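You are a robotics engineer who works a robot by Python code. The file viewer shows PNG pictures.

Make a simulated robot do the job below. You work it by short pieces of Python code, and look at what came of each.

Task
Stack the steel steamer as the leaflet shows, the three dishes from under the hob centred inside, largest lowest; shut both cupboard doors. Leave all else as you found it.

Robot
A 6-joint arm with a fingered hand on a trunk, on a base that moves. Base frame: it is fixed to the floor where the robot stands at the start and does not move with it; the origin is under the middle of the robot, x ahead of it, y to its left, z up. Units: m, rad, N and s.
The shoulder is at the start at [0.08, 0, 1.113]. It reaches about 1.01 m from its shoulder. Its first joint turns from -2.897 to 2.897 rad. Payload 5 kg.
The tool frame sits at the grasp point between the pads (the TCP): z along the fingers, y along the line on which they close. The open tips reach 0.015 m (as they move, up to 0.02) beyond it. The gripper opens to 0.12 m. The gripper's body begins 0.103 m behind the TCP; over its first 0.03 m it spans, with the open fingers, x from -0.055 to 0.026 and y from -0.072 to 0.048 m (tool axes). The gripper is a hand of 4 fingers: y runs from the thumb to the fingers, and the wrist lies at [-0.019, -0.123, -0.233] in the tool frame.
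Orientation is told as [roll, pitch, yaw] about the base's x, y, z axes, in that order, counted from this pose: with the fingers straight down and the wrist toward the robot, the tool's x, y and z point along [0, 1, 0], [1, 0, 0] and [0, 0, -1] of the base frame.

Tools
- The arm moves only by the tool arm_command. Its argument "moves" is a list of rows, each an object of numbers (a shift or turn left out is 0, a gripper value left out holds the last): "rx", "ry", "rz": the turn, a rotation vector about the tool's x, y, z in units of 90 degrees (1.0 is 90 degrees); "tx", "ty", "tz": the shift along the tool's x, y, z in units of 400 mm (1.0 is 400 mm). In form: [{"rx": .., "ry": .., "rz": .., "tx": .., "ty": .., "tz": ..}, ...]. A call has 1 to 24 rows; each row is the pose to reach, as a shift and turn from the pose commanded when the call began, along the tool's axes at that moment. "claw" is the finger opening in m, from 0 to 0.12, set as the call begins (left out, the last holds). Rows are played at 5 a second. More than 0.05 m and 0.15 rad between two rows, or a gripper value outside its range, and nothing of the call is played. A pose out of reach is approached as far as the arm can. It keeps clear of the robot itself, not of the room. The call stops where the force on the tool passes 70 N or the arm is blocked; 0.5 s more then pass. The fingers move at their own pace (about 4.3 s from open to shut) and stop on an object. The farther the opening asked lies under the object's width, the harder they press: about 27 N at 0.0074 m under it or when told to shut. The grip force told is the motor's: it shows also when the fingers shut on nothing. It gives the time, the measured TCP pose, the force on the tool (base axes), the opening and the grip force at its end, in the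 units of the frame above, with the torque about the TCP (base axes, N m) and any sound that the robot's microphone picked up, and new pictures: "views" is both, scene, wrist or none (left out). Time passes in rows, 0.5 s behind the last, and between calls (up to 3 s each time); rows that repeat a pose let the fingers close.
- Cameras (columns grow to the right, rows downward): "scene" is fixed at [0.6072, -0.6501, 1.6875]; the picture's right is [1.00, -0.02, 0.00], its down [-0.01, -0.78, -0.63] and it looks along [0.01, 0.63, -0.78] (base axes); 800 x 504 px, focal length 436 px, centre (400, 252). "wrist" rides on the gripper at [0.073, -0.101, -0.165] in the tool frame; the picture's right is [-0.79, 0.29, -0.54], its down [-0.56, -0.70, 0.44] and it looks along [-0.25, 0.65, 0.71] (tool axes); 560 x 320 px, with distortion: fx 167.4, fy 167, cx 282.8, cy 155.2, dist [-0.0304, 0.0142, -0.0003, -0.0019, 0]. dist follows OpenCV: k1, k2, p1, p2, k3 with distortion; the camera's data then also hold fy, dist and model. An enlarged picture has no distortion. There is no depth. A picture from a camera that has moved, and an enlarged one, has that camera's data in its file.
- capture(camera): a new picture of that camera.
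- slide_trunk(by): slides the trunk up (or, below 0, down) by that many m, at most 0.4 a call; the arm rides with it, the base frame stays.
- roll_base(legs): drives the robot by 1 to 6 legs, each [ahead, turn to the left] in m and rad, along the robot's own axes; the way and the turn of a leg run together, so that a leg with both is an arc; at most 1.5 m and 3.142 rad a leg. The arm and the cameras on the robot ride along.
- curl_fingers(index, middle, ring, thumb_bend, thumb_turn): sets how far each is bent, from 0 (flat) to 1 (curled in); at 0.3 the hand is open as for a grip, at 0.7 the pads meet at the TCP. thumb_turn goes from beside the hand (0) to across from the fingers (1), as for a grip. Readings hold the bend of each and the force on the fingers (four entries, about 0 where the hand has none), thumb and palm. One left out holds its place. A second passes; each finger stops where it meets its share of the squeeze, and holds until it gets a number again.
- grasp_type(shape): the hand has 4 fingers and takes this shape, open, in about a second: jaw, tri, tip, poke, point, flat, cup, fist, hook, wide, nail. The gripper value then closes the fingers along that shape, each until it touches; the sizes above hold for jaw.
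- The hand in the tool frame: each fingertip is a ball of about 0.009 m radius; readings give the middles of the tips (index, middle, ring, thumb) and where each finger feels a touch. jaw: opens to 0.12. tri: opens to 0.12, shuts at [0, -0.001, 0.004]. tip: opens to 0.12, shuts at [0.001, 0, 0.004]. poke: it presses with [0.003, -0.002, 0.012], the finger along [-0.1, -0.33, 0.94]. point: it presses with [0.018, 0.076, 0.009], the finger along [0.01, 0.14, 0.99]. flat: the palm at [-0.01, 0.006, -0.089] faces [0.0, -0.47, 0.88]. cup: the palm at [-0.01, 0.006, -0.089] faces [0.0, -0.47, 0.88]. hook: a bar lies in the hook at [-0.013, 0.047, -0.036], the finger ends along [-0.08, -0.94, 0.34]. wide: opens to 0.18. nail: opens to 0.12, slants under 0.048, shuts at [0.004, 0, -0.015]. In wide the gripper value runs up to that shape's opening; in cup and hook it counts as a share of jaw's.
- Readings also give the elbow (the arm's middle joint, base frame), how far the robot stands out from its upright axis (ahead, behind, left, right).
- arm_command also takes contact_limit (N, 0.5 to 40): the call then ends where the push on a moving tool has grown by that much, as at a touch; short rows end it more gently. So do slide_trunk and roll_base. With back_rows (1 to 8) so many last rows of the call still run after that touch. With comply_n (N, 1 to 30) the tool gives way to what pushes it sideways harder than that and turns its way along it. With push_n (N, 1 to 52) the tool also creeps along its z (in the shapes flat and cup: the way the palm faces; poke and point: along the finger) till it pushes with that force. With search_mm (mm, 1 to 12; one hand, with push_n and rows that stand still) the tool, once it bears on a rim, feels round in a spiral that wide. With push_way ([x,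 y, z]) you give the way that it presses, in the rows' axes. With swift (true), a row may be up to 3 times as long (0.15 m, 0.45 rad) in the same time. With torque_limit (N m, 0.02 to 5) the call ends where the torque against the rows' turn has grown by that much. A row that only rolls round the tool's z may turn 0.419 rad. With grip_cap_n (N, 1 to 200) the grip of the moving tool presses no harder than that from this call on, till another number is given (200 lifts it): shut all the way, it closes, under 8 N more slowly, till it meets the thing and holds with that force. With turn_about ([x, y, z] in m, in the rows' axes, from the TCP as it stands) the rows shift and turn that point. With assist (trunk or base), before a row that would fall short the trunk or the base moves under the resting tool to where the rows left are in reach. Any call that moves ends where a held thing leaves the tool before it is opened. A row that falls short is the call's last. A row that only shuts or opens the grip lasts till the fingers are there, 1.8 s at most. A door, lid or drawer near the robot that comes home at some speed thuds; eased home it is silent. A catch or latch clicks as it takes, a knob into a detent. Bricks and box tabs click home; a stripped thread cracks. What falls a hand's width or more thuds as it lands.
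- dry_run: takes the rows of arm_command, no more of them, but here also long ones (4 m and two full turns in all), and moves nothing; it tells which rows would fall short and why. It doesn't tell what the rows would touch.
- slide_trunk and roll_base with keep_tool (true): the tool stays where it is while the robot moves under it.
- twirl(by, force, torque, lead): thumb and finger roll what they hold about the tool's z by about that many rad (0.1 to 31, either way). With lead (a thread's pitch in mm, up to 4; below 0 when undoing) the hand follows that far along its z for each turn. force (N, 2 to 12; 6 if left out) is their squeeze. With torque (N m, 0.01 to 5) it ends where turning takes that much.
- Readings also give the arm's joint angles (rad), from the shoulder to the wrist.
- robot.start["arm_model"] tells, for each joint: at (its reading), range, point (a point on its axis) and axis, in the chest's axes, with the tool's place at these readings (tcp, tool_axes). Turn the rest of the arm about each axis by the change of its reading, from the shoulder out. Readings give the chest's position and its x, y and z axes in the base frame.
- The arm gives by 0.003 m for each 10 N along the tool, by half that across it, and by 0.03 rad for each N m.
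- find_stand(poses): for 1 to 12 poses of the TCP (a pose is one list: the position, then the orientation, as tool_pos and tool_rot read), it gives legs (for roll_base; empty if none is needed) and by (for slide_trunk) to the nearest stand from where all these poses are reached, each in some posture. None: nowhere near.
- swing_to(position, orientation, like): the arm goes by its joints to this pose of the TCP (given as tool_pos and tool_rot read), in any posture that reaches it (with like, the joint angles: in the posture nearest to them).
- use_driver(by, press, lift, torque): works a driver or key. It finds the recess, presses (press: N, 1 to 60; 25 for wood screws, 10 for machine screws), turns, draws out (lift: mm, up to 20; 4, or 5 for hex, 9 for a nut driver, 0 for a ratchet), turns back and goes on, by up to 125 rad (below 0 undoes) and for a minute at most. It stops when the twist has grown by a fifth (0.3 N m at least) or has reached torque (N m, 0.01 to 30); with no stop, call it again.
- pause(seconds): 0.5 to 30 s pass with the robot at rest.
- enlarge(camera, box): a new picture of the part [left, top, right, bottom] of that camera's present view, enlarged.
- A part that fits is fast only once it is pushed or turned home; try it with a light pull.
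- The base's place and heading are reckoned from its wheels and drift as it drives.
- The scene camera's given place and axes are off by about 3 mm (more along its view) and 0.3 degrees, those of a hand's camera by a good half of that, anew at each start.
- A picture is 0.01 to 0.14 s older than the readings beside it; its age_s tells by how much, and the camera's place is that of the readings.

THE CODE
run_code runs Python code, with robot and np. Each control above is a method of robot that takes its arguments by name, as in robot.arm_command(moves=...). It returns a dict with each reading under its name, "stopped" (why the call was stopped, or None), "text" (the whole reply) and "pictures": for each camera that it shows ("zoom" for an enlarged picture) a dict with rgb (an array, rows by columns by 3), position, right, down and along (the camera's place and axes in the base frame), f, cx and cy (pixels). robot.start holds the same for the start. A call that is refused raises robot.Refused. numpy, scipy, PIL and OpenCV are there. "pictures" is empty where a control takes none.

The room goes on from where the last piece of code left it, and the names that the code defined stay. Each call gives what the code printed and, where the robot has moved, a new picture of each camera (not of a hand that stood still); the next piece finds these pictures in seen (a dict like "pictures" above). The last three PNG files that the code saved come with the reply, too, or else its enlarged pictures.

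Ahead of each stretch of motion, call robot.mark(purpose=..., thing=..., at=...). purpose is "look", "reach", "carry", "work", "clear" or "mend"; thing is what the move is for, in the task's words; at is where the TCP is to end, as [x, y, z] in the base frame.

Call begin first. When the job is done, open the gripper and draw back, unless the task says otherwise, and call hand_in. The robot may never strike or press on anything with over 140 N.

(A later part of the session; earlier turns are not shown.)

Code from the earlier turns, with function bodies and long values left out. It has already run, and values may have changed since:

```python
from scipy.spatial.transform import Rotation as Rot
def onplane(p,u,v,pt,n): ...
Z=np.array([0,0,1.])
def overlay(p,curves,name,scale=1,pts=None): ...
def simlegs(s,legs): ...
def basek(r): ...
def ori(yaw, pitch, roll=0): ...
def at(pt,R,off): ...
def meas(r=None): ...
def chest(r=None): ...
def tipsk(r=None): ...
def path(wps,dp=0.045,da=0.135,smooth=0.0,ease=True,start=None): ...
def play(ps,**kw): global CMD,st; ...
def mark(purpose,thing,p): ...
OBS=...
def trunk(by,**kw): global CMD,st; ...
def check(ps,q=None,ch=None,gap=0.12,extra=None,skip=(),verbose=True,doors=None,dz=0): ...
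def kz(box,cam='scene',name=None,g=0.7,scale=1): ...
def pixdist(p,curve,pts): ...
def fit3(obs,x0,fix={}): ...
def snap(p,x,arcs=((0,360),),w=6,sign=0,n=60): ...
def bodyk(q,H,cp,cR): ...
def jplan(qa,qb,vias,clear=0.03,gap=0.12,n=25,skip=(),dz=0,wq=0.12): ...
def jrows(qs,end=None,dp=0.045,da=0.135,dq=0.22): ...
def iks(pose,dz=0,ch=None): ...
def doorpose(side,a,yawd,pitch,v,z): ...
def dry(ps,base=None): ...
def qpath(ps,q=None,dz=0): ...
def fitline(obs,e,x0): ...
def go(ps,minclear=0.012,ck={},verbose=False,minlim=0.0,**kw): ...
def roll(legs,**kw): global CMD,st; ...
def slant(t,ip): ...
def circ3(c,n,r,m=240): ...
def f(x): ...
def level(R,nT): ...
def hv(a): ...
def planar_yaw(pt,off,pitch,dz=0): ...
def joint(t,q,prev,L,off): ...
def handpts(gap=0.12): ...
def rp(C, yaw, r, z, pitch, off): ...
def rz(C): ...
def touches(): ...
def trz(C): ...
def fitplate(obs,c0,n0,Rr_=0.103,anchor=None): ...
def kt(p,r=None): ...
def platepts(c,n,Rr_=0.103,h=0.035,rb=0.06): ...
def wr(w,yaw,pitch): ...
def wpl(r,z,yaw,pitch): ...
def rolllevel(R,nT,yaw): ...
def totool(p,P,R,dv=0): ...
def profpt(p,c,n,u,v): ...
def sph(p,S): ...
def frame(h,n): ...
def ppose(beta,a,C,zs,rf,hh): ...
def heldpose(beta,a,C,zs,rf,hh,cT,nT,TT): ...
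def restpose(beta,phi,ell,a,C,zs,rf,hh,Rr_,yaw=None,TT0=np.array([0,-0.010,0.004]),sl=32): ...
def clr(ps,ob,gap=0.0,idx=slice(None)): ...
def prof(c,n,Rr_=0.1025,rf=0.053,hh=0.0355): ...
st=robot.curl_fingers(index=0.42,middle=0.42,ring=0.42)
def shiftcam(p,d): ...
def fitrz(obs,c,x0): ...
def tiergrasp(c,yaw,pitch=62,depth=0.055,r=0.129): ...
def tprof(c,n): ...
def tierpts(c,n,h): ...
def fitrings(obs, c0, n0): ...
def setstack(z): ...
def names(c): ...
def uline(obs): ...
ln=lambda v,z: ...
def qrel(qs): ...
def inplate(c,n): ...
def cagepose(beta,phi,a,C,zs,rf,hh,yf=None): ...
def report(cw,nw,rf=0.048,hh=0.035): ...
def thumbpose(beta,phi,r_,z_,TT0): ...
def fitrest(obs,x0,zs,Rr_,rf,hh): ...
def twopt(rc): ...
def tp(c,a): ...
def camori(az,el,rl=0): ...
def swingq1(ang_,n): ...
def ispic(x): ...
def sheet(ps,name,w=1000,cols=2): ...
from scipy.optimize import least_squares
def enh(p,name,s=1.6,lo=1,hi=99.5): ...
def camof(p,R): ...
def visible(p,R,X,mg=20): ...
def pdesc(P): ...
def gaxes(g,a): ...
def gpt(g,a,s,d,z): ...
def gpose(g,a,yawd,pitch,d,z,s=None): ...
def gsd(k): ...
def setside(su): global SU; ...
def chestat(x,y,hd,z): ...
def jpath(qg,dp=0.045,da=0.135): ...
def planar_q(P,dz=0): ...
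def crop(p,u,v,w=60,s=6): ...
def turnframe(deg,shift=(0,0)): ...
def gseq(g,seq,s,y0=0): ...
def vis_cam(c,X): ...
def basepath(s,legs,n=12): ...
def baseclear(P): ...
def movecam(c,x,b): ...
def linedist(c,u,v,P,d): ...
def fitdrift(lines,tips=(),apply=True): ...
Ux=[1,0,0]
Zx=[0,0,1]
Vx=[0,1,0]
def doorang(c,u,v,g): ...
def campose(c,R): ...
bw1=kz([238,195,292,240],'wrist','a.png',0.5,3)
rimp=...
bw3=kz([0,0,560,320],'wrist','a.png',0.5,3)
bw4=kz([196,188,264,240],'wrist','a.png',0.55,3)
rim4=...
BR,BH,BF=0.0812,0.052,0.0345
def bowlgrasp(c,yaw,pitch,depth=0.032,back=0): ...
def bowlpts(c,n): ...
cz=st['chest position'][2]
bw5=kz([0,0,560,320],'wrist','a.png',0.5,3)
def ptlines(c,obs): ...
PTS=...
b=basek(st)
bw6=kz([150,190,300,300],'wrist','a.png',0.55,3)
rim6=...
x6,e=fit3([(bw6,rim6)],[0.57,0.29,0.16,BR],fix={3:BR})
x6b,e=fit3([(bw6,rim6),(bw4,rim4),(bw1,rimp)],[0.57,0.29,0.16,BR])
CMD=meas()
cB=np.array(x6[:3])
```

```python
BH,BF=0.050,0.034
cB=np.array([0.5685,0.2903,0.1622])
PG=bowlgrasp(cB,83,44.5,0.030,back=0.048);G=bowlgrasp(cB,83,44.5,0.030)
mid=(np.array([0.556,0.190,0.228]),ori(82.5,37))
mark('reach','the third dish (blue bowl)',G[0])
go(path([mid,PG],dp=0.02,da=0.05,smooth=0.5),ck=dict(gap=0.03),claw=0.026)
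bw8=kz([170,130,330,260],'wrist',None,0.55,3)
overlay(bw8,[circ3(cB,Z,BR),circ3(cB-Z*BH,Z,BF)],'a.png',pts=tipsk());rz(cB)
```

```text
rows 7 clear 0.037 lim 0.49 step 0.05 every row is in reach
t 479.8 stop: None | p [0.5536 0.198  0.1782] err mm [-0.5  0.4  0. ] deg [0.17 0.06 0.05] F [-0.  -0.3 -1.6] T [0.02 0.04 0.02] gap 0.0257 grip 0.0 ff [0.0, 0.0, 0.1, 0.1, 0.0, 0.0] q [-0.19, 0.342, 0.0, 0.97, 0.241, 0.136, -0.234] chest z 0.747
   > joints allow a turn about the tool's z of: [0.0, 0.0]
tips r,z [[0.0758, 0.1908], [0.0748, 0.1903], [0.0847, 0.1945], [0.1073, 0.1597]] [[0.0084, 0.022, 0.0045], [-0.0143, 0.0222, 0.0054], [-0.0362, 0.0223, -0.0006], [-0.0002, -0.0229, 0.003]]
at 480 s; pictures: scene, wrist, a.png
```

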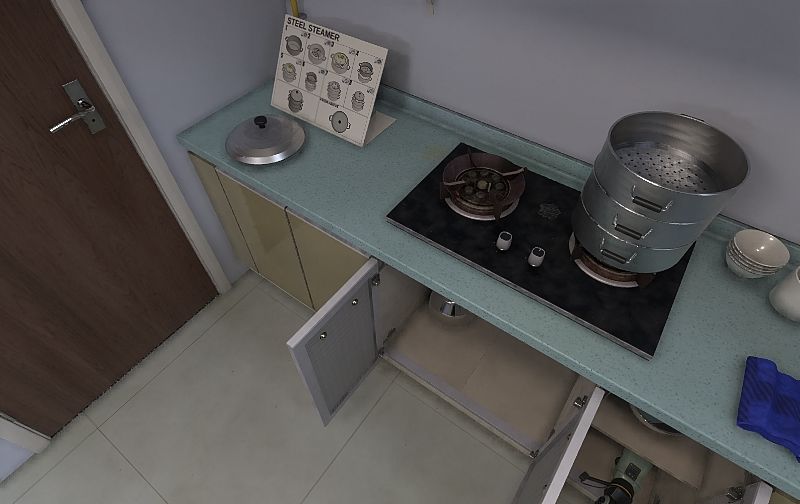

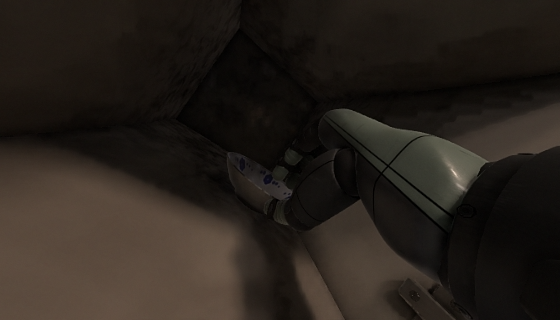

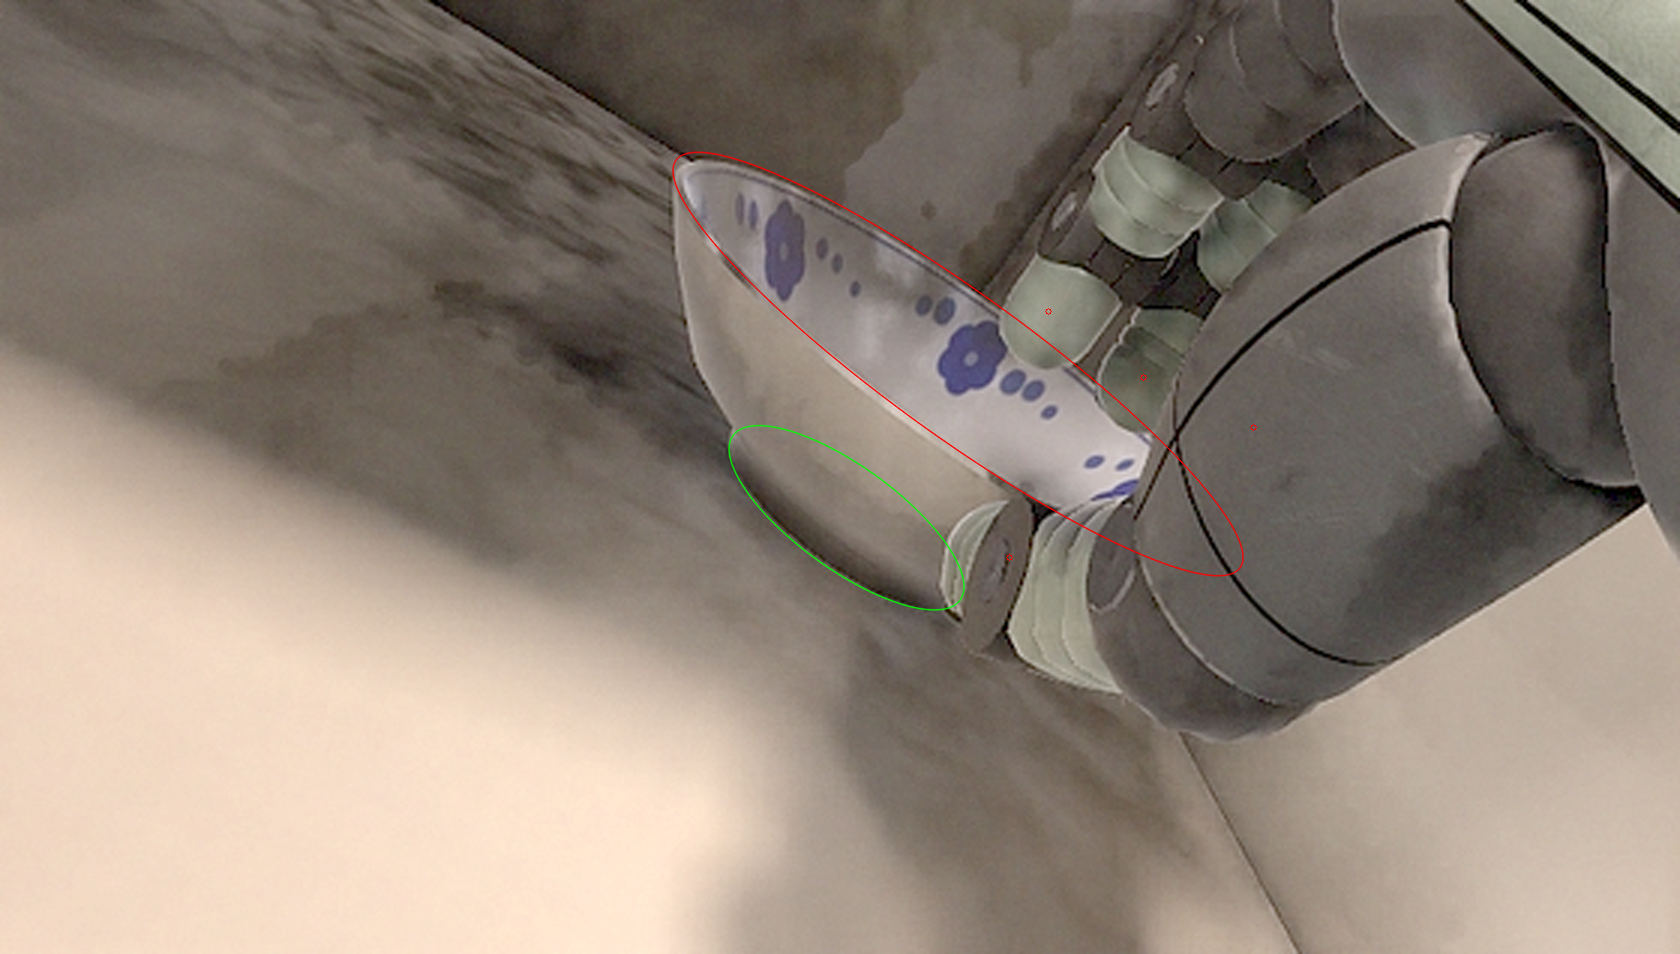

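```python
G=bowlgrasp(cB,83,44.5,0.031)
go(path([G],dp=0.008),ck=dict(gap=0.026),minclear=-0.002,contact_limit=4)
rz(cB)
if not st['stopped']:
    play([CMD,CMD],claw=0.0,grip_cap_n=200)
    rz(cB);trz(cB)
bw9=kz([170,110,330,240],'wrist',None,0.55,3)
overlay(bw9,[circ3(cB,Z,BR),circ3(cB-Z*BH,Z,BF)],'a.png',pts=tipsk())
```

```text
rows 8 clear 0.002 lim 0.44 step 0.09 every row is in reach
t 482.4 stop: None | p [0.5588 0.2272 0.1399] err mm [ 1.  -0.4  0.3] deg [ 0.17  0.06 -0.07] F [ 0.3 -1.3  3.3] T [-0.04 -0.    0.  ] gap 0.0259 grip 0.1 ff [0.1, 0.0, 0.1, 0.1, 3.4, 0.0] q [-0.188, 0.569, 0.0, 0.45, 0.072, 0.426, -0.061] chest z 0.747
   > touch: [-, -, -, [0.005, -0.0241, 0.0149]]
   > joints allow a turn about the tool's z of: [0.698, -0.873]
tips r,z [[0.0464, 0.1525], [0.0462, 0.152], [0.0596, 0.1562], [0.0766, 0.1231]] [[0.0084, 0.022, 0.0045], [-0.0143, 0.0222, 0.0054], [-0.0362, 0.0223, -0.0006], [-0.0004, -0.0209, 0.0026]]
t 484.2 stop: None | p [0.5579 0.2261 0.1374] err mm [ 0.2 -1.4 -2.2] deg [ 0.04 -0.09 -0.11] F [-0.1 -0.1  0.4] T [ 0.04 -0.07  0.06] gap 0.0039 grip 26.6 ff [13.3, 7.0, 1.8, 0.1, 21.1, 0.0] q [-0.188, 0.571, 0.0, 0.443, 0.07, 0.429, -0.061] chest z 0.747
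   > mean force: [0.37, 0.64, 1.55]
   > touch: [[0.0079, 0.0059, 0.004], [-0.015, 0.0043, 0.0034], [-0.0382, 0.0127, -0.0007], [-0.0006, 0.0018, 0.0028]]
   > joints allow a turn about the tool's z of: [0.698, -0.873]
tips r,z [[0.055, 0.143], [0.0544, 0.143], [0.0611, 0.1518], [0.0673, 0.1327]] [[0.0079, 0.0117, 0.0039], [-0.0138, 0.0122, 0.0045], [-0.0355, 0.0197, -0.0004], [0.0014, -0.0049, 0.0017]]
touch r,z [(0.0589, 0.1388), (0.0608, 0.1381), (0.0669, 0.147), (0.0617, 0.1367)]
at 484 s; pictures: scene, wrist, a.png
```

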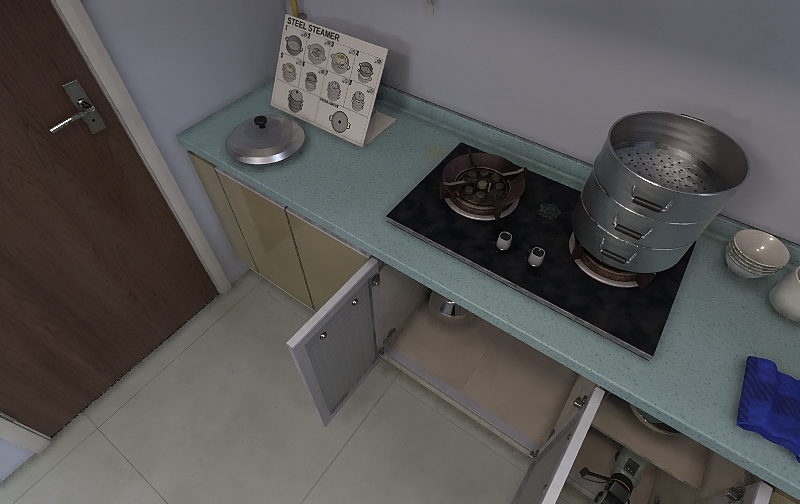

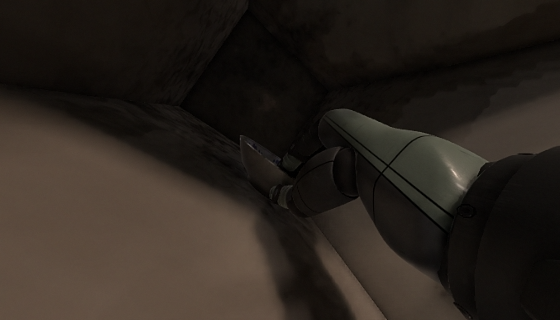

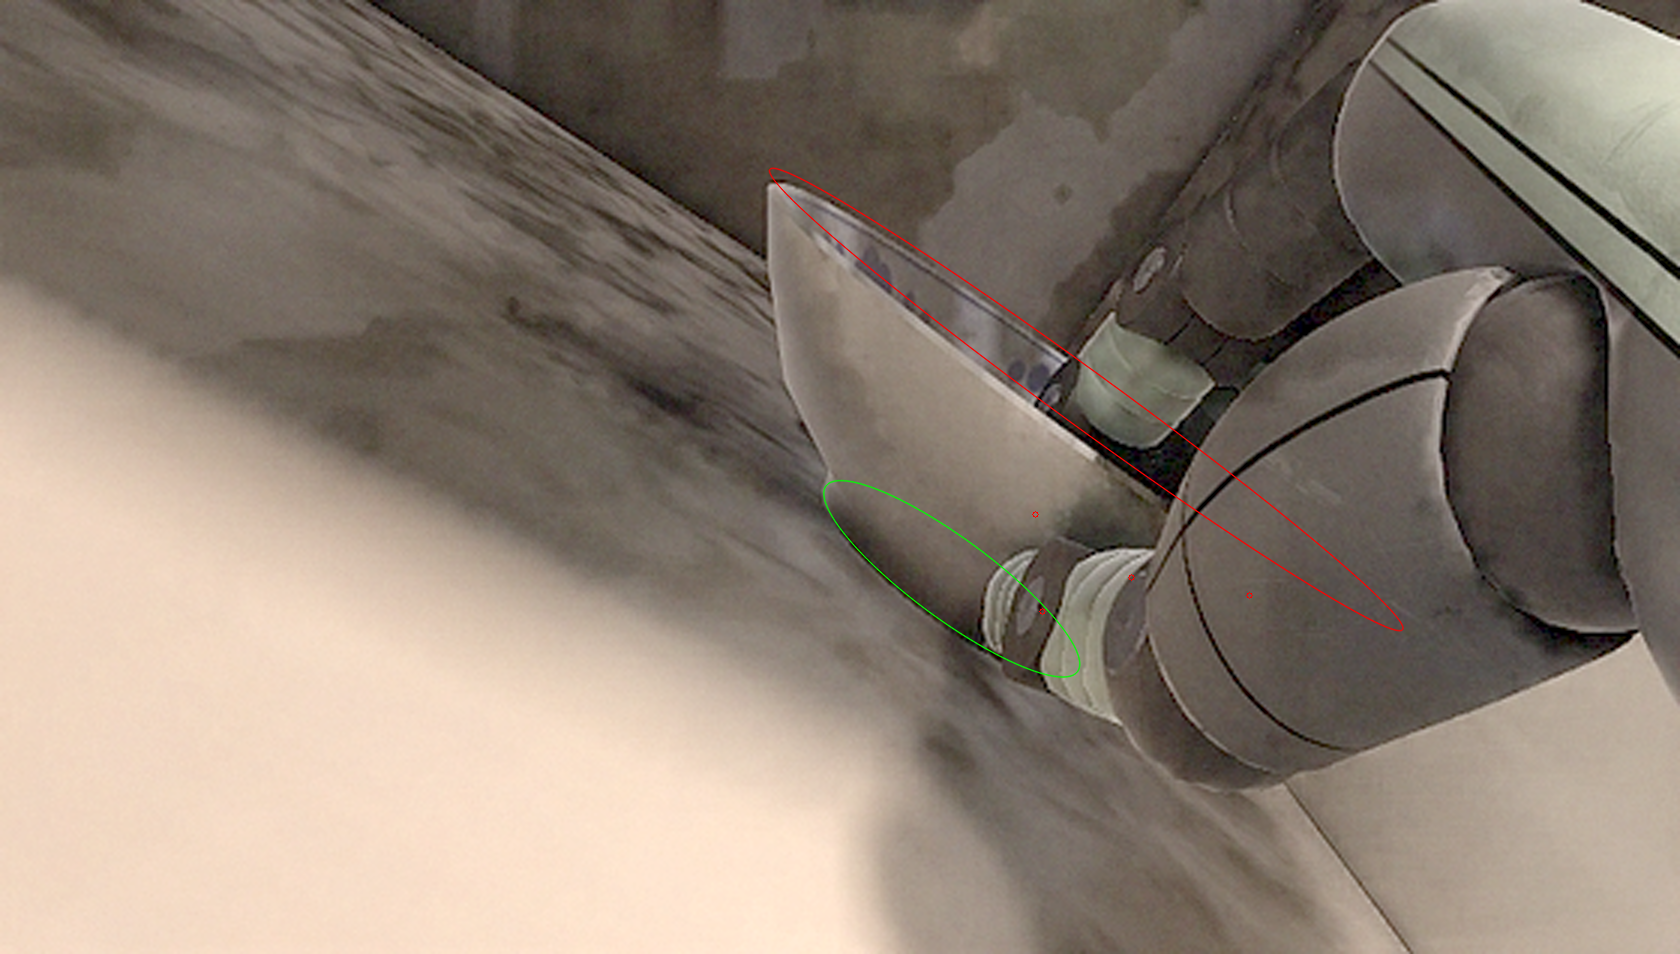

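```python
P0b,R0b=meas();cT0b=R0b.T@(cB-[0,0,0.001]-P0b);nT0b=R0b.T@Z;PIN=np.array([-0.003,0.0035,0.0035]);print(cT0b,nT0b)
pin0=P0b+R0b@PIN
mark('carry','the third dish (blue bowl)',[0.217,0.30,1.083])
CMD=meas()
ps=path([at(pin0+[-0.002,-0.003,0.015],ori(83,41),PIN),at(pin0+[-0.008,-0.008,0.045],ori(84,37),PIN)],dp=0.009,da=0.03,smooth=0.5)
go(ps,ck=dict(gap=0.004),minclear=0.003)
trz(cB)
bh1=kz([170,110,330,240],'wrist',None,0.55,3)
overlay(kt(bh1),[circ3(cT0b,nT0b,BR),circ3(cT0b-nT0b*BH,nT0b,BF)],'a.png')
```

```text
[-0.0026  0.0625  0.0297] [-0.0014  0.7139 -0.7003]
rows 7 clear 0.011 lim 0.44 step 0.05 every row is in reach
t 486.1 stop: None | p [0.5511 0.2198 0.1827] err mm [1.1 1.7 0.9] deg [-0.1   0.12 -0.09] F [-0.   0.4 -1.9] T [-0.16  0.03 -0.03] gap 0.0035 grip 27.3 ff [16.7, 6.2, 1.2, 0.1, 25.6, 0.1] q [-0.194, 0.442, 0.0, 0.721, 0.052, 0.407, -0.045] chest z 0.747
   > touch: [[0.0068, 0.0067, 0.0031], [-0.0139, 0.005, 0.0023], [-0.0369, 0.0109, -0.0028], [-0.0005, 0.0014, 0.0041]]
   > joints allow a turn about the tool's z of: [2.618, -2.618]
touch r,z [(0.0675, 0.1862), (0.0672, 0.1853), (0.0728, 0.193), (0.0685, 0.1813)]
at 486 s; pictures: scene, wrist, a.png
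```

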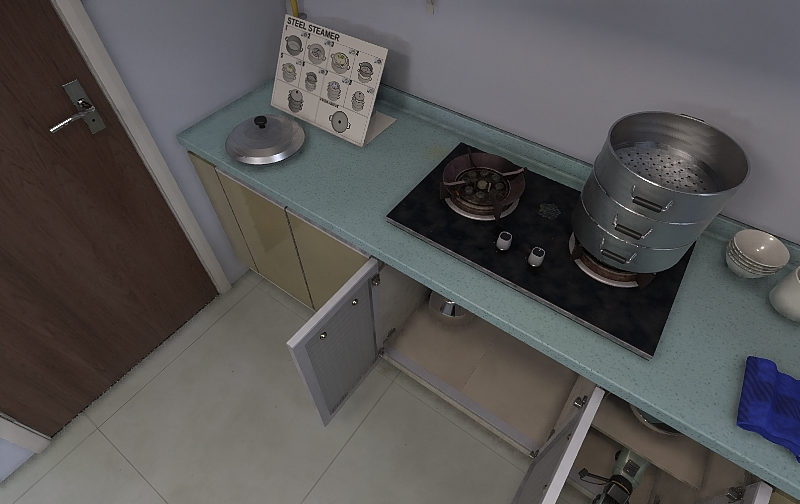

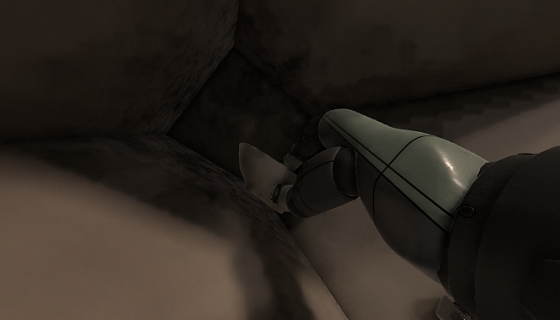

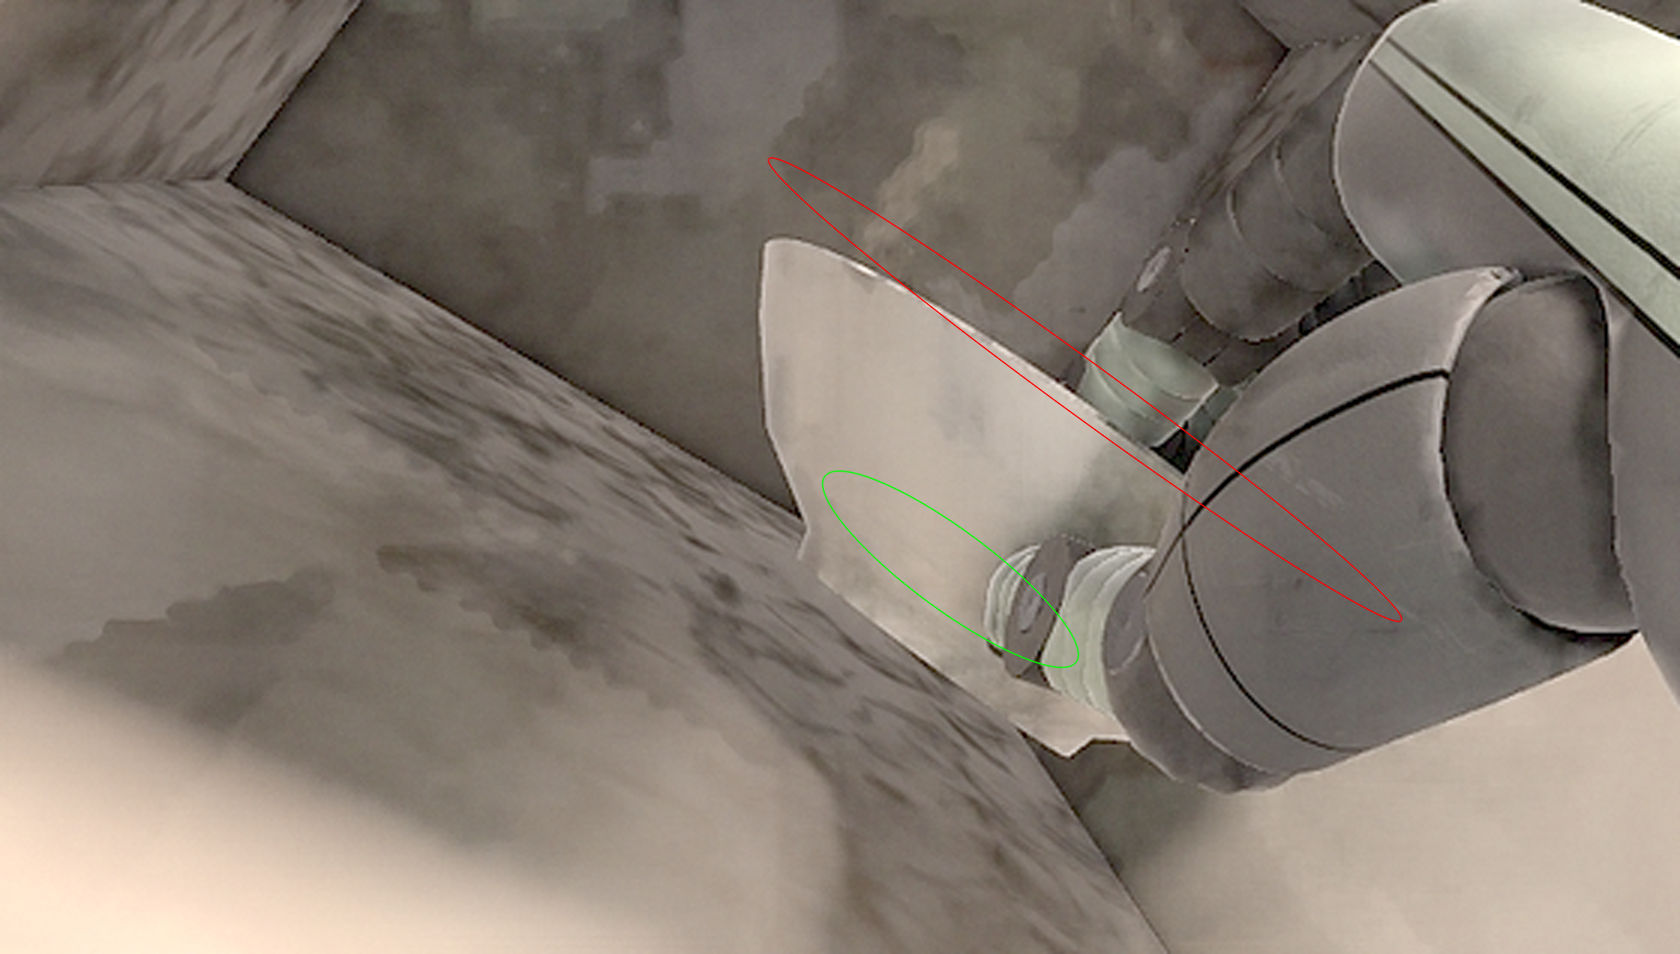

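```python
def fitbowl(obs,prior=0.3):
    def pose(x):
        Q=Rot.from_rotvec(x[3:]);return PIN+Q.apply(cT0b-PIN)+x[:3],Q.apply(nT0b)
    def f(x):
        c,n=pose(x)
        return np.concatenate([pixdist(p,circ3(c-n*d,n,r,360),pts) for p,pts,r,d in obs]+[x[:3]*prior])
    s=least_squares(f,[0,0,0,0.25,0,0]);c,n=pose(s.x)
    print('shift mm',np.round(s.x[:3]*1000,1),'rot',np.round(np.degrees(s.x[3:]),1),'level pitch %.1f roll %.1f'%(np.degrees(np.arctan2(-n[2],n[1])),np.degrees(np.arcsin(n[0]))),'rms',np.sqrt(np.mean(s.fun**2)))
    return c,n
t_=kt(bh1)
cTb,nTb=fitbowl([(t_,[(764,246),(778,238),(820,248),(880,273),(960,317),(1040,367),(1110,418),(1180,472)],BR,0.0005),(t_,[(798,556),(830,585),(900,643),(980,701),(1040,742),(1070,755)],BF,BH),(t_,[(765,420)],0.0545,0.036)])
overlay(t_,[circ3(cTb,nTb,BR),circ3(cTb-nTb*BH,nTb,BF),circ3(cTb-nTb*0.036,nTb,0.0545)],'a.png')
EX=bowlpts(cTb,nTb);cp,cR=chest();sh=(cp+cR@[0.08,0,0])[:2];print(sh)
CMD=meas()
Wa=wr([0.545,-0.09,0.262],89,33);Wb=wr([0.535,-0.17,0.325],95,33);Wc=wr([0.535,-0.265,0.352],97,33)
ps1=path([Wa,Wb,Wc],dp=0.025,da=0.05,smooth=0.7)
o=check(ps1,gap=0.004,extra=EX);print(dry(ps1))
q_=o[-1][0]
for d_ in(0.1,0.2,0.29): q_=check([Wc],q=q_,gap=0.004,extra=EX,dz=d_)[0][0]
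Wd=wr([0.545,-0.37,0.355],102,33);We=wr([0.585,-0.47,0.355],112,33)
ps2=path([Wd,We],dp=0.025,da=0.05,smooth=0.7,start=Wc)
o=check(ps2,q=q_,gap=0.004,extra=EX,dz=0.29);q_=o[-1][0]
for d_ in(0.1,0.2,0.3,0.4,0.45,0.5): check([(We[0]+Z*d_,We[1])],q=q_,gap=0.004,extra=EX,dz=0.29+d_)
```

```text
shift mm [ 0.7 -5.9 -4.2] rot [11.9 -1.8  5.4] level pitch 32.7 roll -3.1 rms 0.0014182672477440045
[ 0.4977 -0.5441]
0 [0.547 0.211 0.193] [-0.19  0.39  0.83 -0.    0.36  0.01] lim 0.67 step 0.11 cabR 0.022 doorRr 0.042
1 [0.541 0.196 0.21 ] [-0.19  0.32  0.98 -0.11  0.31  0.11] lim 0.60 step 0.15 cabR 0.031 doorRr 0.040
2 [0.534 0.181 0.228] [-0.18  0.26  1.11 -0.25  0.27  0.25] lim 0.54 step 0.14 doorRr 0.037 cabR 0.039
3 [0.526 0.164 0.244] [-0.18  0.2   1.23 -0.43  0.23  0.42] lim 0.48 step 0.17 doorRr 0.036 cabR 0.048
4 [0.518 0.146 0.258] [-0.18  0.14  1.35 -0.66  0.19  0.66] lim 0.42 step 0.23 doorRr 0.036 cabR 0.057
5 [0.51  0.128 0.272] [-0.18  0.09  1.45 -0.95  0.17  0.96] lim 0.37 step 0.30 doorRr 0.037 shelfR 0.050
6 [0.502 0.11  0.286] [-0.18  0.04  1.55 -1.27  0.17  1.28] lim 0.32 step 0.32 shelfR 0.037 doorRr 0.037
7 [0.495 0.09  0.298] [-0.18 -0.01  1.64 -1.53  0.18  1.54] lim 0.27 step 0.26 shelfR 0.029 doorRr 0.037
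8 [0.491 0.068 0.307] [-0.18 -0.06  1.73 -1.67  0.2   1.69] lim 0.22 step 0.15 shelfR 0.033 doorRr 0.035
9 [0.488 0.044 0.314] [-0.17 -0.12  1.8  -1.75  0.22  1.77] lim 0.16 step 0.08 doorRr 0.033 shelfR 0.038
10 [0.486 0.021 0.32 ] [-0.16 -0.18  1.87 -1.8   0.24  1.83] lim 0.10 step 0.07 doorRr 0.030 shelfR 0.046
11 [0.485 0.002 0.326] [-0.15 -0.22  1.93 -1.82  0.26  1.85] lim 0.06 step 0.05 doorRr 0.029 cabR 0.053
12 [ 0.484 -0.007  0.328] [-0.15 -0.24  1.96 -1.83  0.26  1.86] lim 0.04 step 0.03 doorRr 0.028 cabR 0.052
would fall short: row 4, 5, 6, 7, 8, 9, 10, 11, 12, 13 (row 4: the arm would meet the robot's body; short by 0.017 m and 0.017 rad; another posture of the arm reaches the last pose; with assist the robot looks for a place from which the rows are in reach)
0 [ 0.484 -0.007  0.328] [-0.15 -0.21  1.64 -0.87  0.34  0.86] lim 0.07 step 1.00 doorRr 0.028 cabR 0.052
0 [ 0.484 -0.007  0.328] [-0.15 -0.11  1.22 -0.47  0.59  0.42] lim 0.17 step 0.44 doorRr 0.028 cabR 0.052
0 [ 0.484 -0.007  0.328] [-0.15  0.14  0.54 -0.31  0.98  0.19] lim 0.42 step 0.67 doorRr 0.028 cabR 0.052
0 [ 0.482 -0.02   0.329] [-0.14  0.1   0.61 -0.34  0.96  0.22] lim 0.38 step 0.07 doorRr 0.025 cabR 0.050
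1 [ 0.48  -0.043  0.329] [-0.12  0.02  0.71 -0.39  0.95  0.26] lim 0.30 step 0.10 doorRr 0.021 cabR 0.046
2 [ 0.477 -0.066  0.33 ] [-0.09 -0.04  0.79 -0.45  0.94  0.3 ] lim 0.24 step 0.08 doorRr 0.017 cabR 0.047
3 [ 0.475 -0.089  0.33 ] [-0.06 -0.09  0.85 -0.51  0.95  0.34] lim 0.19 step 0.06 doorRr 0.018 cabR 0.049
4 [ 0.472 -0.113  0.331] [-0.02 -0.14  0.9  -0.58  0.98  0.39] lim 0.14 step 0.07 doorRr 0.023 doorR 0.051
5 [ 0.471 -0.136  0.331] [ 0.05 -0.18  0.94 -0.68  1.02  0.45] lim 0.10 step 0.10 doorRr 0.032 doorR 0.049
6 [ 0.47  -0.159  0.331] [ 0.14 -0.22  0.96 -0.81  1.08  0.51] lim 0.06 step 0.13 doorRr 0.039 doorR 0.046
7 [ 0.47  -0.183  0.331] [ 0.26 -0.25  0.99 -0.95  1.17  0.58] lim 0.03 step 0.14 doorRr 0.042 doorR 0.044
8 [ 0.469 -0.206  0.331] [ 0.39 -0.27  1.   -1.09  1.27  0.63] lim 0.01 step 0.15 doorR 0.042 doorRr 0.044
9 [ 0.469 -0.225  0.331] [ 0.52 -0.29  1.01 -1.22  1.36  0.67] lim -0.01 step 0.12 doorR 0.041 doorRr 0.044
10 [ 0.469 -0.234  0.331] [ 0.58 -0.29  1.01 -1.28  1.41  0.69] lim -0.01 step 0.07 doorR 0.040 doorRr 0.045
0 [ 0.469 -0.234  0.431] [ 0.58 -0.29  1.01 -1.28  1.41  0.69] lim -0.01 step 0.00 doorR 0.040 doorRr 0.045
0 [ 0.469 -0.234  0.531] [ 0.58 -0.29  1.01 -1.28  1.41  0.69] lim -0.01 step 0.00 doorR 0.040 doorRr 0.045
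0 [ 0.469 -0.234  0.631] [ 0.58 -0.29  1.01 -1.28  1.41  0.69] lim -0.01 step 0.00 doorR 0.040 doorRr 0.045
0 [ 0.469 -0.234  0.731] [ 0.58 -0.29  1.01 -1.28  1.41  0.69] lim -0.01 step 0.00 doorR 0.053 doorRr 0.059
0 [ 0.469 -0.234  0.781] [ 0.58 -0.29  1.01 -1.28  1.41  0.69] lim -0.01 step 0.00 top 0.079 doorR 0.080
0 [ 0.469 -0.234  0.831] [ 0.58 -0.29  1.01 -1.28  1.41  0.69] lim -0.01 step 0.00 top 0.088 doorR 0.117
at 486 s; pictures: scene, wrist, a.png
```

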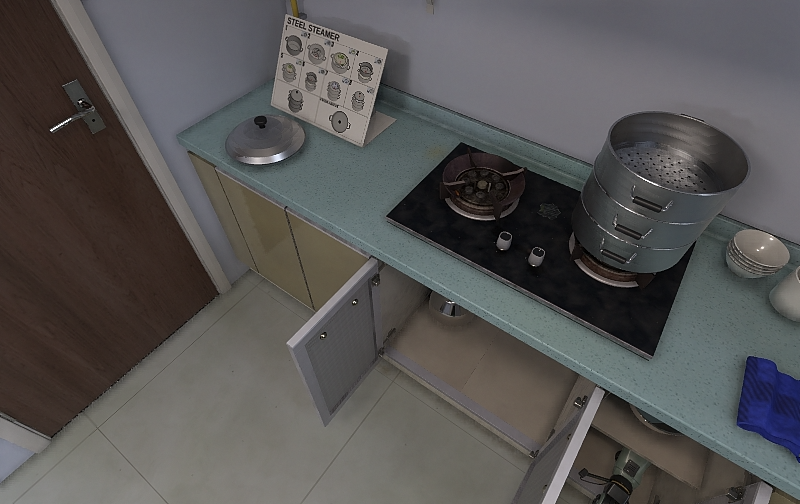

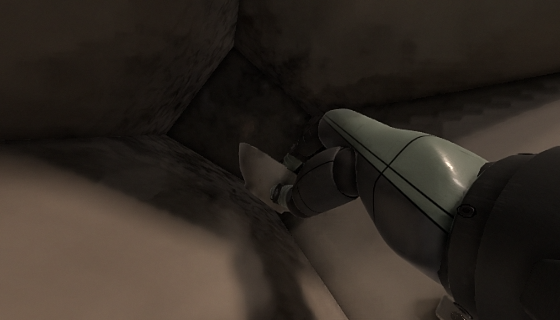

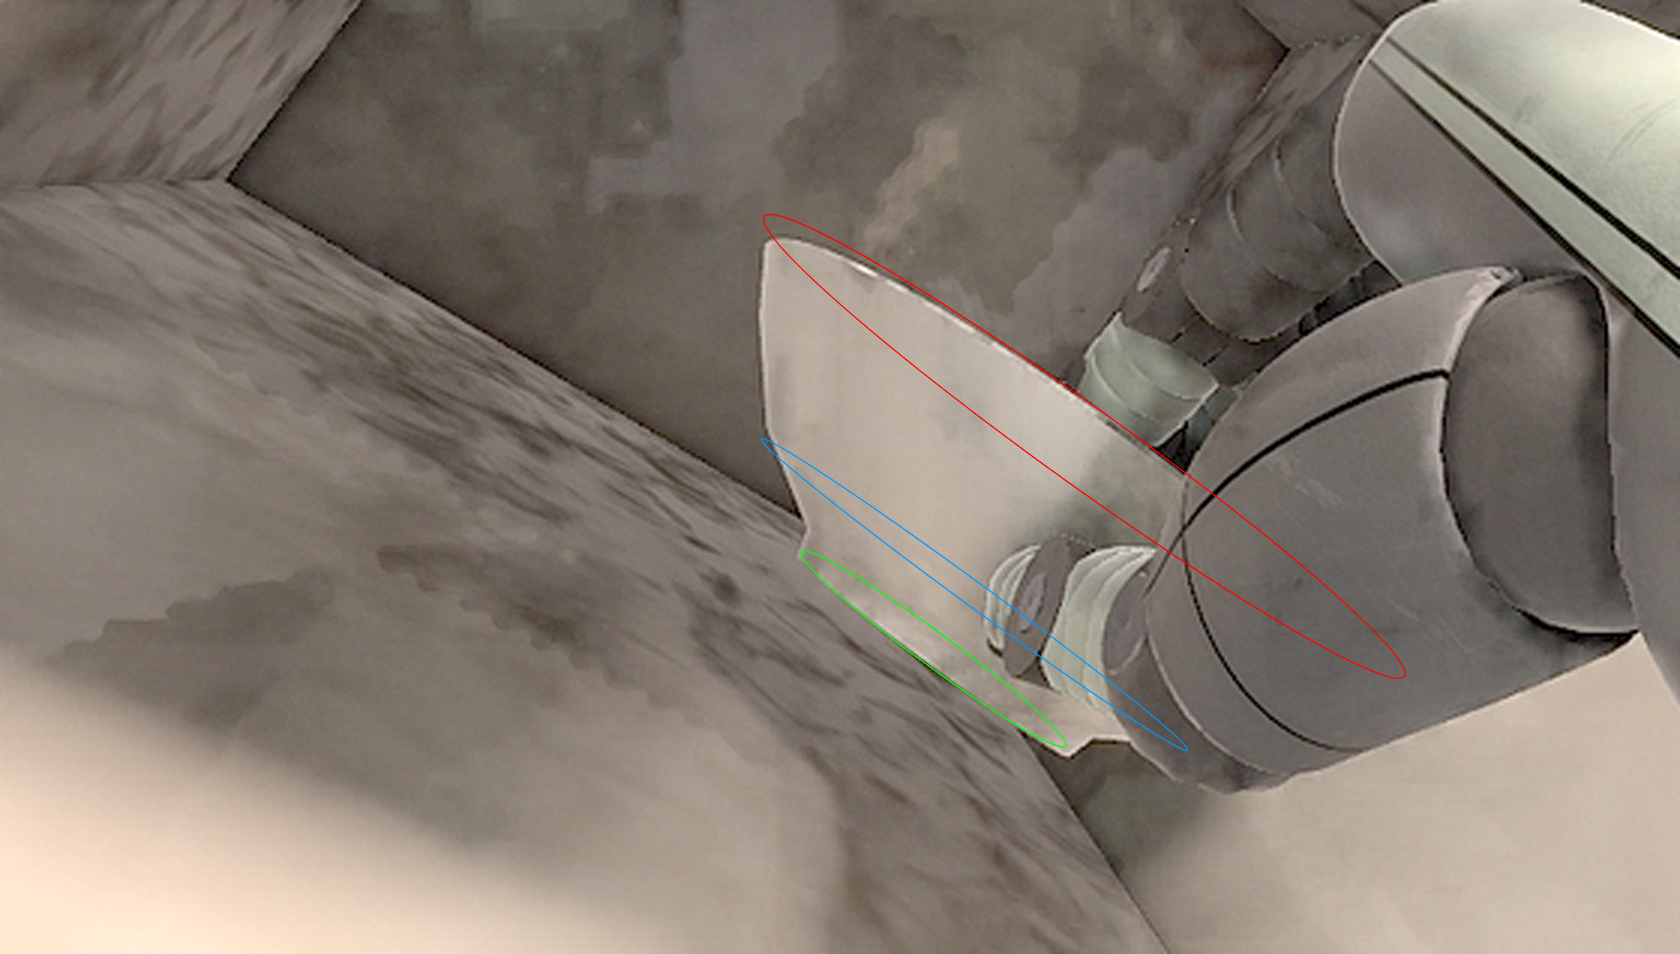

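```python
def fitbowl(obs,prior=0.5):
    def pose(x):
        Q=Rot.from_rotvec(x[3:]);return PIN+Q.apply(cT0b-nT0b*0.002-PIN)+x[:3],Q.apply(nT0b)
    def f(x):
        c,n=pose(x)
        return np.concatenate([pixdist(p,circ3(c-n*d,n,r,360),pts) for p,pts,r,d in obs]+[x[:3]*prior,[0.01*(x[3:]@nT0b)]])
    s=min((least_squares(f,[0,0,0,a_,0,0]) for a_ in(0.25,0.35,0.45)),key=lambda s:s.cost);c,n=pose(s.x)
    print('shift mm',np.round(s.x[:3]*1000,1),'rot',np.round(np.degrees(s.x[3:]),1),'level pitch %.1f roll %.1f'%(np.degrees(np.arctan2(-n[2],n[1])),np.degrees(np.arcsin(n[0]))),'rms',np.sqrt(np.mean(s.fun**2)))
    return c,n
cTb,nTb=fitbowl([(t_,[(764,246),(778,238),(820,248),(880,273),(960,317),(1040,367),(1110,418),(1180,472)],BR,0.0005),(t_,[(798,556),(830,585),(900,643),(980,701),(1040,742),(1070,755)],BF,BH),(t_,[(765,420)],0.0545,0.036)])
overlay(t_,[circ3(cTb,nTb,BR),circ3(cTb-nTb*BH,nTb,BF),circ3(cTb-nTb*0.036,nTb,0.0545)],'a.png')
EX=bowlpts(cTb,nTb)
S_=(CMD[0]+Z*0.07,CMD[1]);check([S_],gap=0.004,extra=EX,dz=0.07)
Wa=wr([0.54,-0.11,0.285],87,28);Wb=wr([0.53,-0.19,0.32],92,27);Wc=wr([0.53,-0.265,0.35],95,27)
ps1=path([Wa,Wb,Wc],dp=0.025,da=0.05,smooth=0.7,start=S_)
o=check(ps1,gap=0.004,extra=EX,dz=0.07);print(np.round([x[1] for x in check(ps1,gap=0.004,dz=0.07,verbose=False,skip=tuple(OBS))],3))
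q_=o[-1][0]
for d_ in(0.15,0.2,0.28): q_=check([Wc],q=q_,gap=0.004,extra=EX,dz=d_)[0][0]
Wd=wr([0.535,-0.36,0.355],100,27);We=wr([0.56,-0.43,0.355],106,27)
ps2=path([Wd,We],dp=0.025,da=0.05,smooth=0.7,start=Wc)
o=check(ps2,q=q_,gap=0.004,extra=EX,dz=0.29);q_=o[-1][0]
for d_ in(0.1,0.2,0.3,0.4,0.45,0.5): check([(We[0]+Z*d_,We[1])],q=q_,gap=0.004,extra=EX,dz=0.29+d_)
```

```text
shift mm [-0.5 -2.3 -2.5] rot [12.6 -1.4  5.7] level pitch 32.0 roll -3.7 rms 0.0014508347637777778
0 [0.551 0.22  0.253] [-0.19  0.44  0.72  0.04  0.4  -0.04] lim 0.69 step 0.01 cabR 0.016 doorRr 0.043
0 [0.548 0.209 0.258] [-0.19  0.4   0.79  0.02  0.41 -0.01] lim 0.68 step 0.07 cabR 0.020 doorRr 0.042
1 [0.544 0.19  0.267] [-0.19  0.33  0.89 -0.03  0.42  0.03] lim 0.61 step 0.10 cabR 0.025 doorRr 0.041
2 [0.538 0.171 0.276] [-0.19  0.26  0.98 -0.07  0.44  0.07] lim 0.54 step 0.09 cabR 0.031 doorRr 0.040
3 [0.532 0.15  0.286] [-0.19  0.2   1.08 -0.11  0.45  0.11] lim 0.48 step 0.10 cabR 0.039 doorRr 0.039
4 [0.524 0.129 0.296] [-0.19  0.13  1.19 -0.17  0.42  0.17] lim 0.41 step 0.11 shelfR 0.031 doorRr 0.039
5 [0.516 0.109 0.306] [-0.19  0.07  1.29 -0.24  0.39  0.24] lim 0.35 step 0.11 shelfR 0.023 doorRr 0.040
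6 [0.508 0.088 0.316] [-0.19  0.01  1.39 -0.31  0.36  0.31] lim 0.29 step 0.10 shelfR 0.022 doorRr 0.040
7 [0.501 0.067 0.326] [-0.19 -0.05  1.48 -0.4   0.34  0.4 ] lim 0.23 step 0.09 shelfR 0.022 doorRr 0.039
8 [0.496 0.045 0.335] [-0.18 -0.11  1.56 -0.49  0.33  0.49] lim 0.17 step 0.09 shelfR 0.024 doorRr 0.037
9 [0.492 0.022 0.343] [-0.18 -0.16  1.64 -0.58  0.32  0.59] lim 0.12 step 0.10 shelfR 0.033 doorRr 0.035
10 [0.489 0.005 0.35 ] [-0.17 -0.21  1.7  -0.66  0.32  0.67] lim 0.07 step 0.08 shelfR 0.026 doorRr 0.033
11 [ 0.488 -0.004  0.354] [-0.17 -0.23  1.73 -0.69  0.32  0.7 ] lim 0.05 step 0.04 shelfR 0.022 doorRr 0.033
[0.149 0.132 0.118 0.108 0.1   0.098 0.098 0.099 0.103 0.107 0.109 0.109]
0 [ 0.488 -0.004  0.354] [-0.17 -0.17  1.44 -0.41  0.52  0.4 ] lim 0.11 step 0.31 shelfR 0.022 doorRr 0.033
0 [ 0.488 -0.004  0.354] [-0.17 -0.11  1.21 -0.32  0.67  0.29] lim 0.17 step 0.23 shelfR 0.022 doorRr 0.033
0 [ 0.488 -0.004  0.354] [-0.17  0.1   0.65 -0.24  1.01  0.16] lim 0.38 step 0.56 shelfR 0.022 doorRr 0.033
0 [ 0.485 -0.017  0.354] [-0.16  0.1   0.59 -0.25  1.07  0.16] lim 0.38 step 0.06 shelfR 0.022 doorRr 0.031
1 [ 0.481 -0.04   0.356] [-0.14  0.03  0.7  -0.29  1.04  0.2 ] lim 0.31 step 0.11 shelfR 0.021 doorRr 0.027
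2 [ 0.477 -0.062  0.357] [-0.13 -0.04  0.78 -0.34  1.03  0.23] lim 0.24 step 0.08 shelfR 0.019 doorRr 0.024
3 [ 0.474 -0.085  0.358] [-0.1  -0.09  0.85 -0.39  1.04  0.27] lim 0.19 step 0.07 shelfR 0.021 doorRr 0.025
4 [ 0.471 -0.108  0.358] [-0.06 -0.14  0.9  -0.46  1.05  0.31] lim 0.14 step 0.07 doorRr 0.030 shelfR 0.035
5 [ 0.47  -0.131  0.359] [ 0.   -0.19  0.94 -0.56  1.09  0.37] lim 0.09 step 0.10 doorRr 0.036 doorR 0.050
6 [ 0.469 -0.154  0.359] [ 0.09 -0.22  0.97 -0.67  1.14  0.44] lim 0.06 step 0.12 doorRr 0.045 doorR 0.048
7 [ 0.469 -0.173  0.359] [ 0.17 -0.25  0.99 -0.77  1.19  0.5 ] lim 0.03 step 0.10 doorR 0.046 doorRr 0.047
8 [ 0.469 -0.182  0.359] [ 0.22 -0.26  0.99 -0.83  1.22  0.52] lim 0.02 step 0.05 doorR 0.046 doorRr 0.048
0 [ 0.469 -0.182  0.459] [ 0.22 -0.26  0.99 -0.83  1.22  0.52] lim 0.02 step 0.00 doorR 0.046 doorRr 0.048
0 [ 0.469 -0.182  0.559] [ 0.22 -0.26  0.99 -0.83  1.22  0.52] lim 0.02 step 0.00 doorR 0.046 doorRr 0.048
0 [ 0.469 -0.182  0.659] [ 0.22 -0.26  0.99 -0.83  1.22  0.52] lim 0.02 step 0.00 doorR 0.046 doorRr 0.048
0 [ 0.469 -0.182  0.759] [ 0.22 -0.26  0.99 -0.83  1.22  0.52] lim 0.02 step 0.00 top 0.024 doorRr 0.061
0 [ 0.469 -0.182  0.809] [ 0.22 -0.26  0.99 -0.83  1.22  0.52] lim 0.02 step 0.00 top 0.039 doorRr 0.088
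0 [ 0.469 -0.182  0.859] [ 0.22 -0.26  0.99 -0.83  1.22  0.52] lim 0.02 step 0.00 top 0.065 doorRr 0.120
at 486 s; pictures: a.png
```

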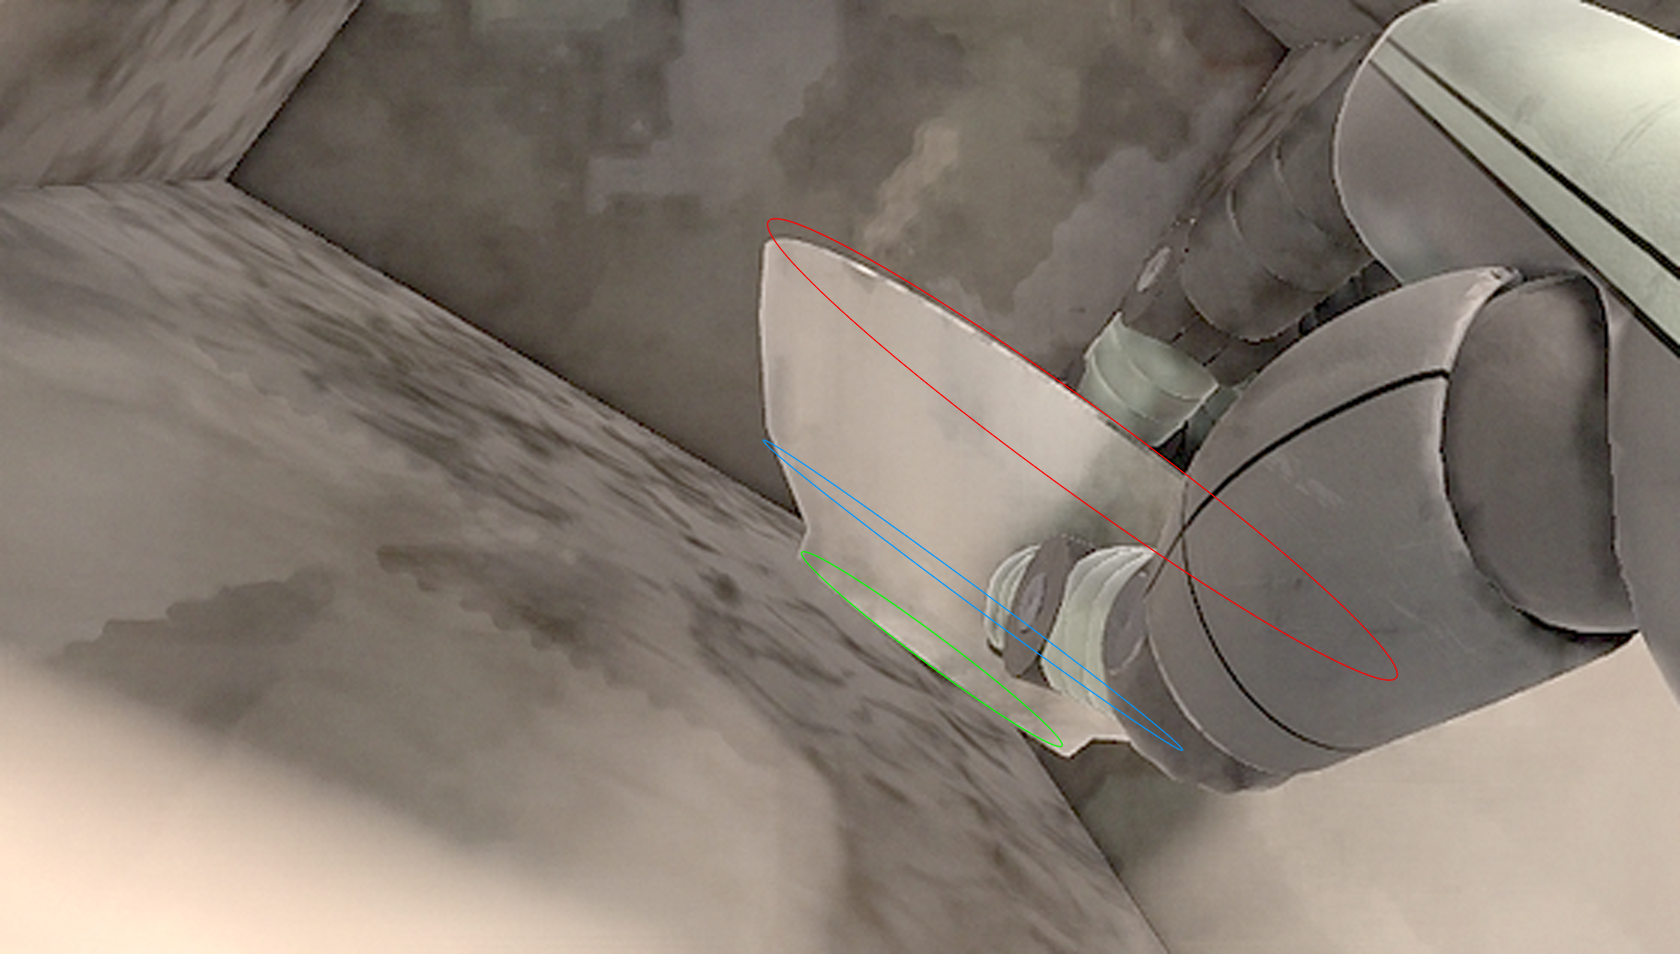

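```python
BH=0.047
cTb,nTb=fitbowl([(t_,[(764,246),(778,238),(820,248),(880,273),(960,317),(1040,367),(1110,418),(1180,472)],BR,0.0),(t_,[(798,556),(830,585),(900,643),(980,701),(1040,742),(1070,755)],BF,BH),(t_,[(765,420)],0.0545,0.032)])
EX=bowlpts(cTb,nTb);CK=dict(gap=0.004,extra=EX)
trunk(0.065);CMD=meas()
Wa=wr([0.54,-0.11,0.28],87,30);Wb=wr([0.53,-0.19,0.315],92,29);Wc=wr([0.53,-0.265,0.35],95,29)
go(path([Wa,Wb,Wc],dp=0.025,da=0.05,smooth=0.7),ck=CK,minlim=0.02)
bh2=kz([170,110,330,240],'wrist',None,0.55,3)
overlay(kt(bh2),[circ3(cTb,nTb,BR),circ3(cTb-nTb*BH,nTb,BF),circ3(cTb-nTb*0.032,nTb,0.0545)],'a.png')
sb2=kz([560,400,700,504],'scene',None,0.55,2);P,R=meas()
overlay(sb2,[circ3(P+R@cTb,R@nTb,BR)],'b.png')
```

```text
shift mm [-0.3 -3.  -1.3] rot [15.2 -1.4  6.9] level pitch 29.4 roll -4.7 rms 0.001201462646410926
t 487.4 stop: None | p [0.5497 0.2209 0.2471] err mm [-1.4  1.1  0.7] deg [-0.   -0.03  0.01] F [-0.4 -0.9 -3.5] T [-0.17  0.04 -0.01] gap 0.0035 grip 26.7 ff [16.6, 6.2, 1.2, 0.2, 25.6, 0.0] q [-0.195, 0.445, 0.0, 0.717, 0.054, 0.408, -0.049] chest z 0.8107
   > touch: [[0.0075, 0.007, 0.0032], [-0.014, 0.005, 0.002], [-0.0378, 0.0111, -0.0025], [0.0002, 0.0023, 0.0041]]
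rows 12 clear 0.020 lim 0.05 step 0.12 every row is in reach
t 490.4 stop: None | p [ 0.4896 -0.005   0.3451] err mm [ 2.  -0.6  0.6] deg [-0.08 -0.17  0.21] F [-1.   1.  -2.8] T [-0.18 -0.03  0.02] gap 0.003 grip 26.4 ff [18.6, 5.8, 3.1, 0.0, 27.3, 0.1] q [-0.161, -0.234, 0.0, 1.754, -0.833, 0.284, 0.838] chest z 0.8107
   > touch: [[0.0096, 0.0073, 0.0033], [-0.015, 0.0053, 0.0026], [-0.0385, 0.0113, -0.0038], [-0.0002, 0.001, 0.0035]]
   > joints allow a turn about the tool's z of: [0.0, -2.793]
at 490 s; pictures: scene, wrist, a.png, b.png
```

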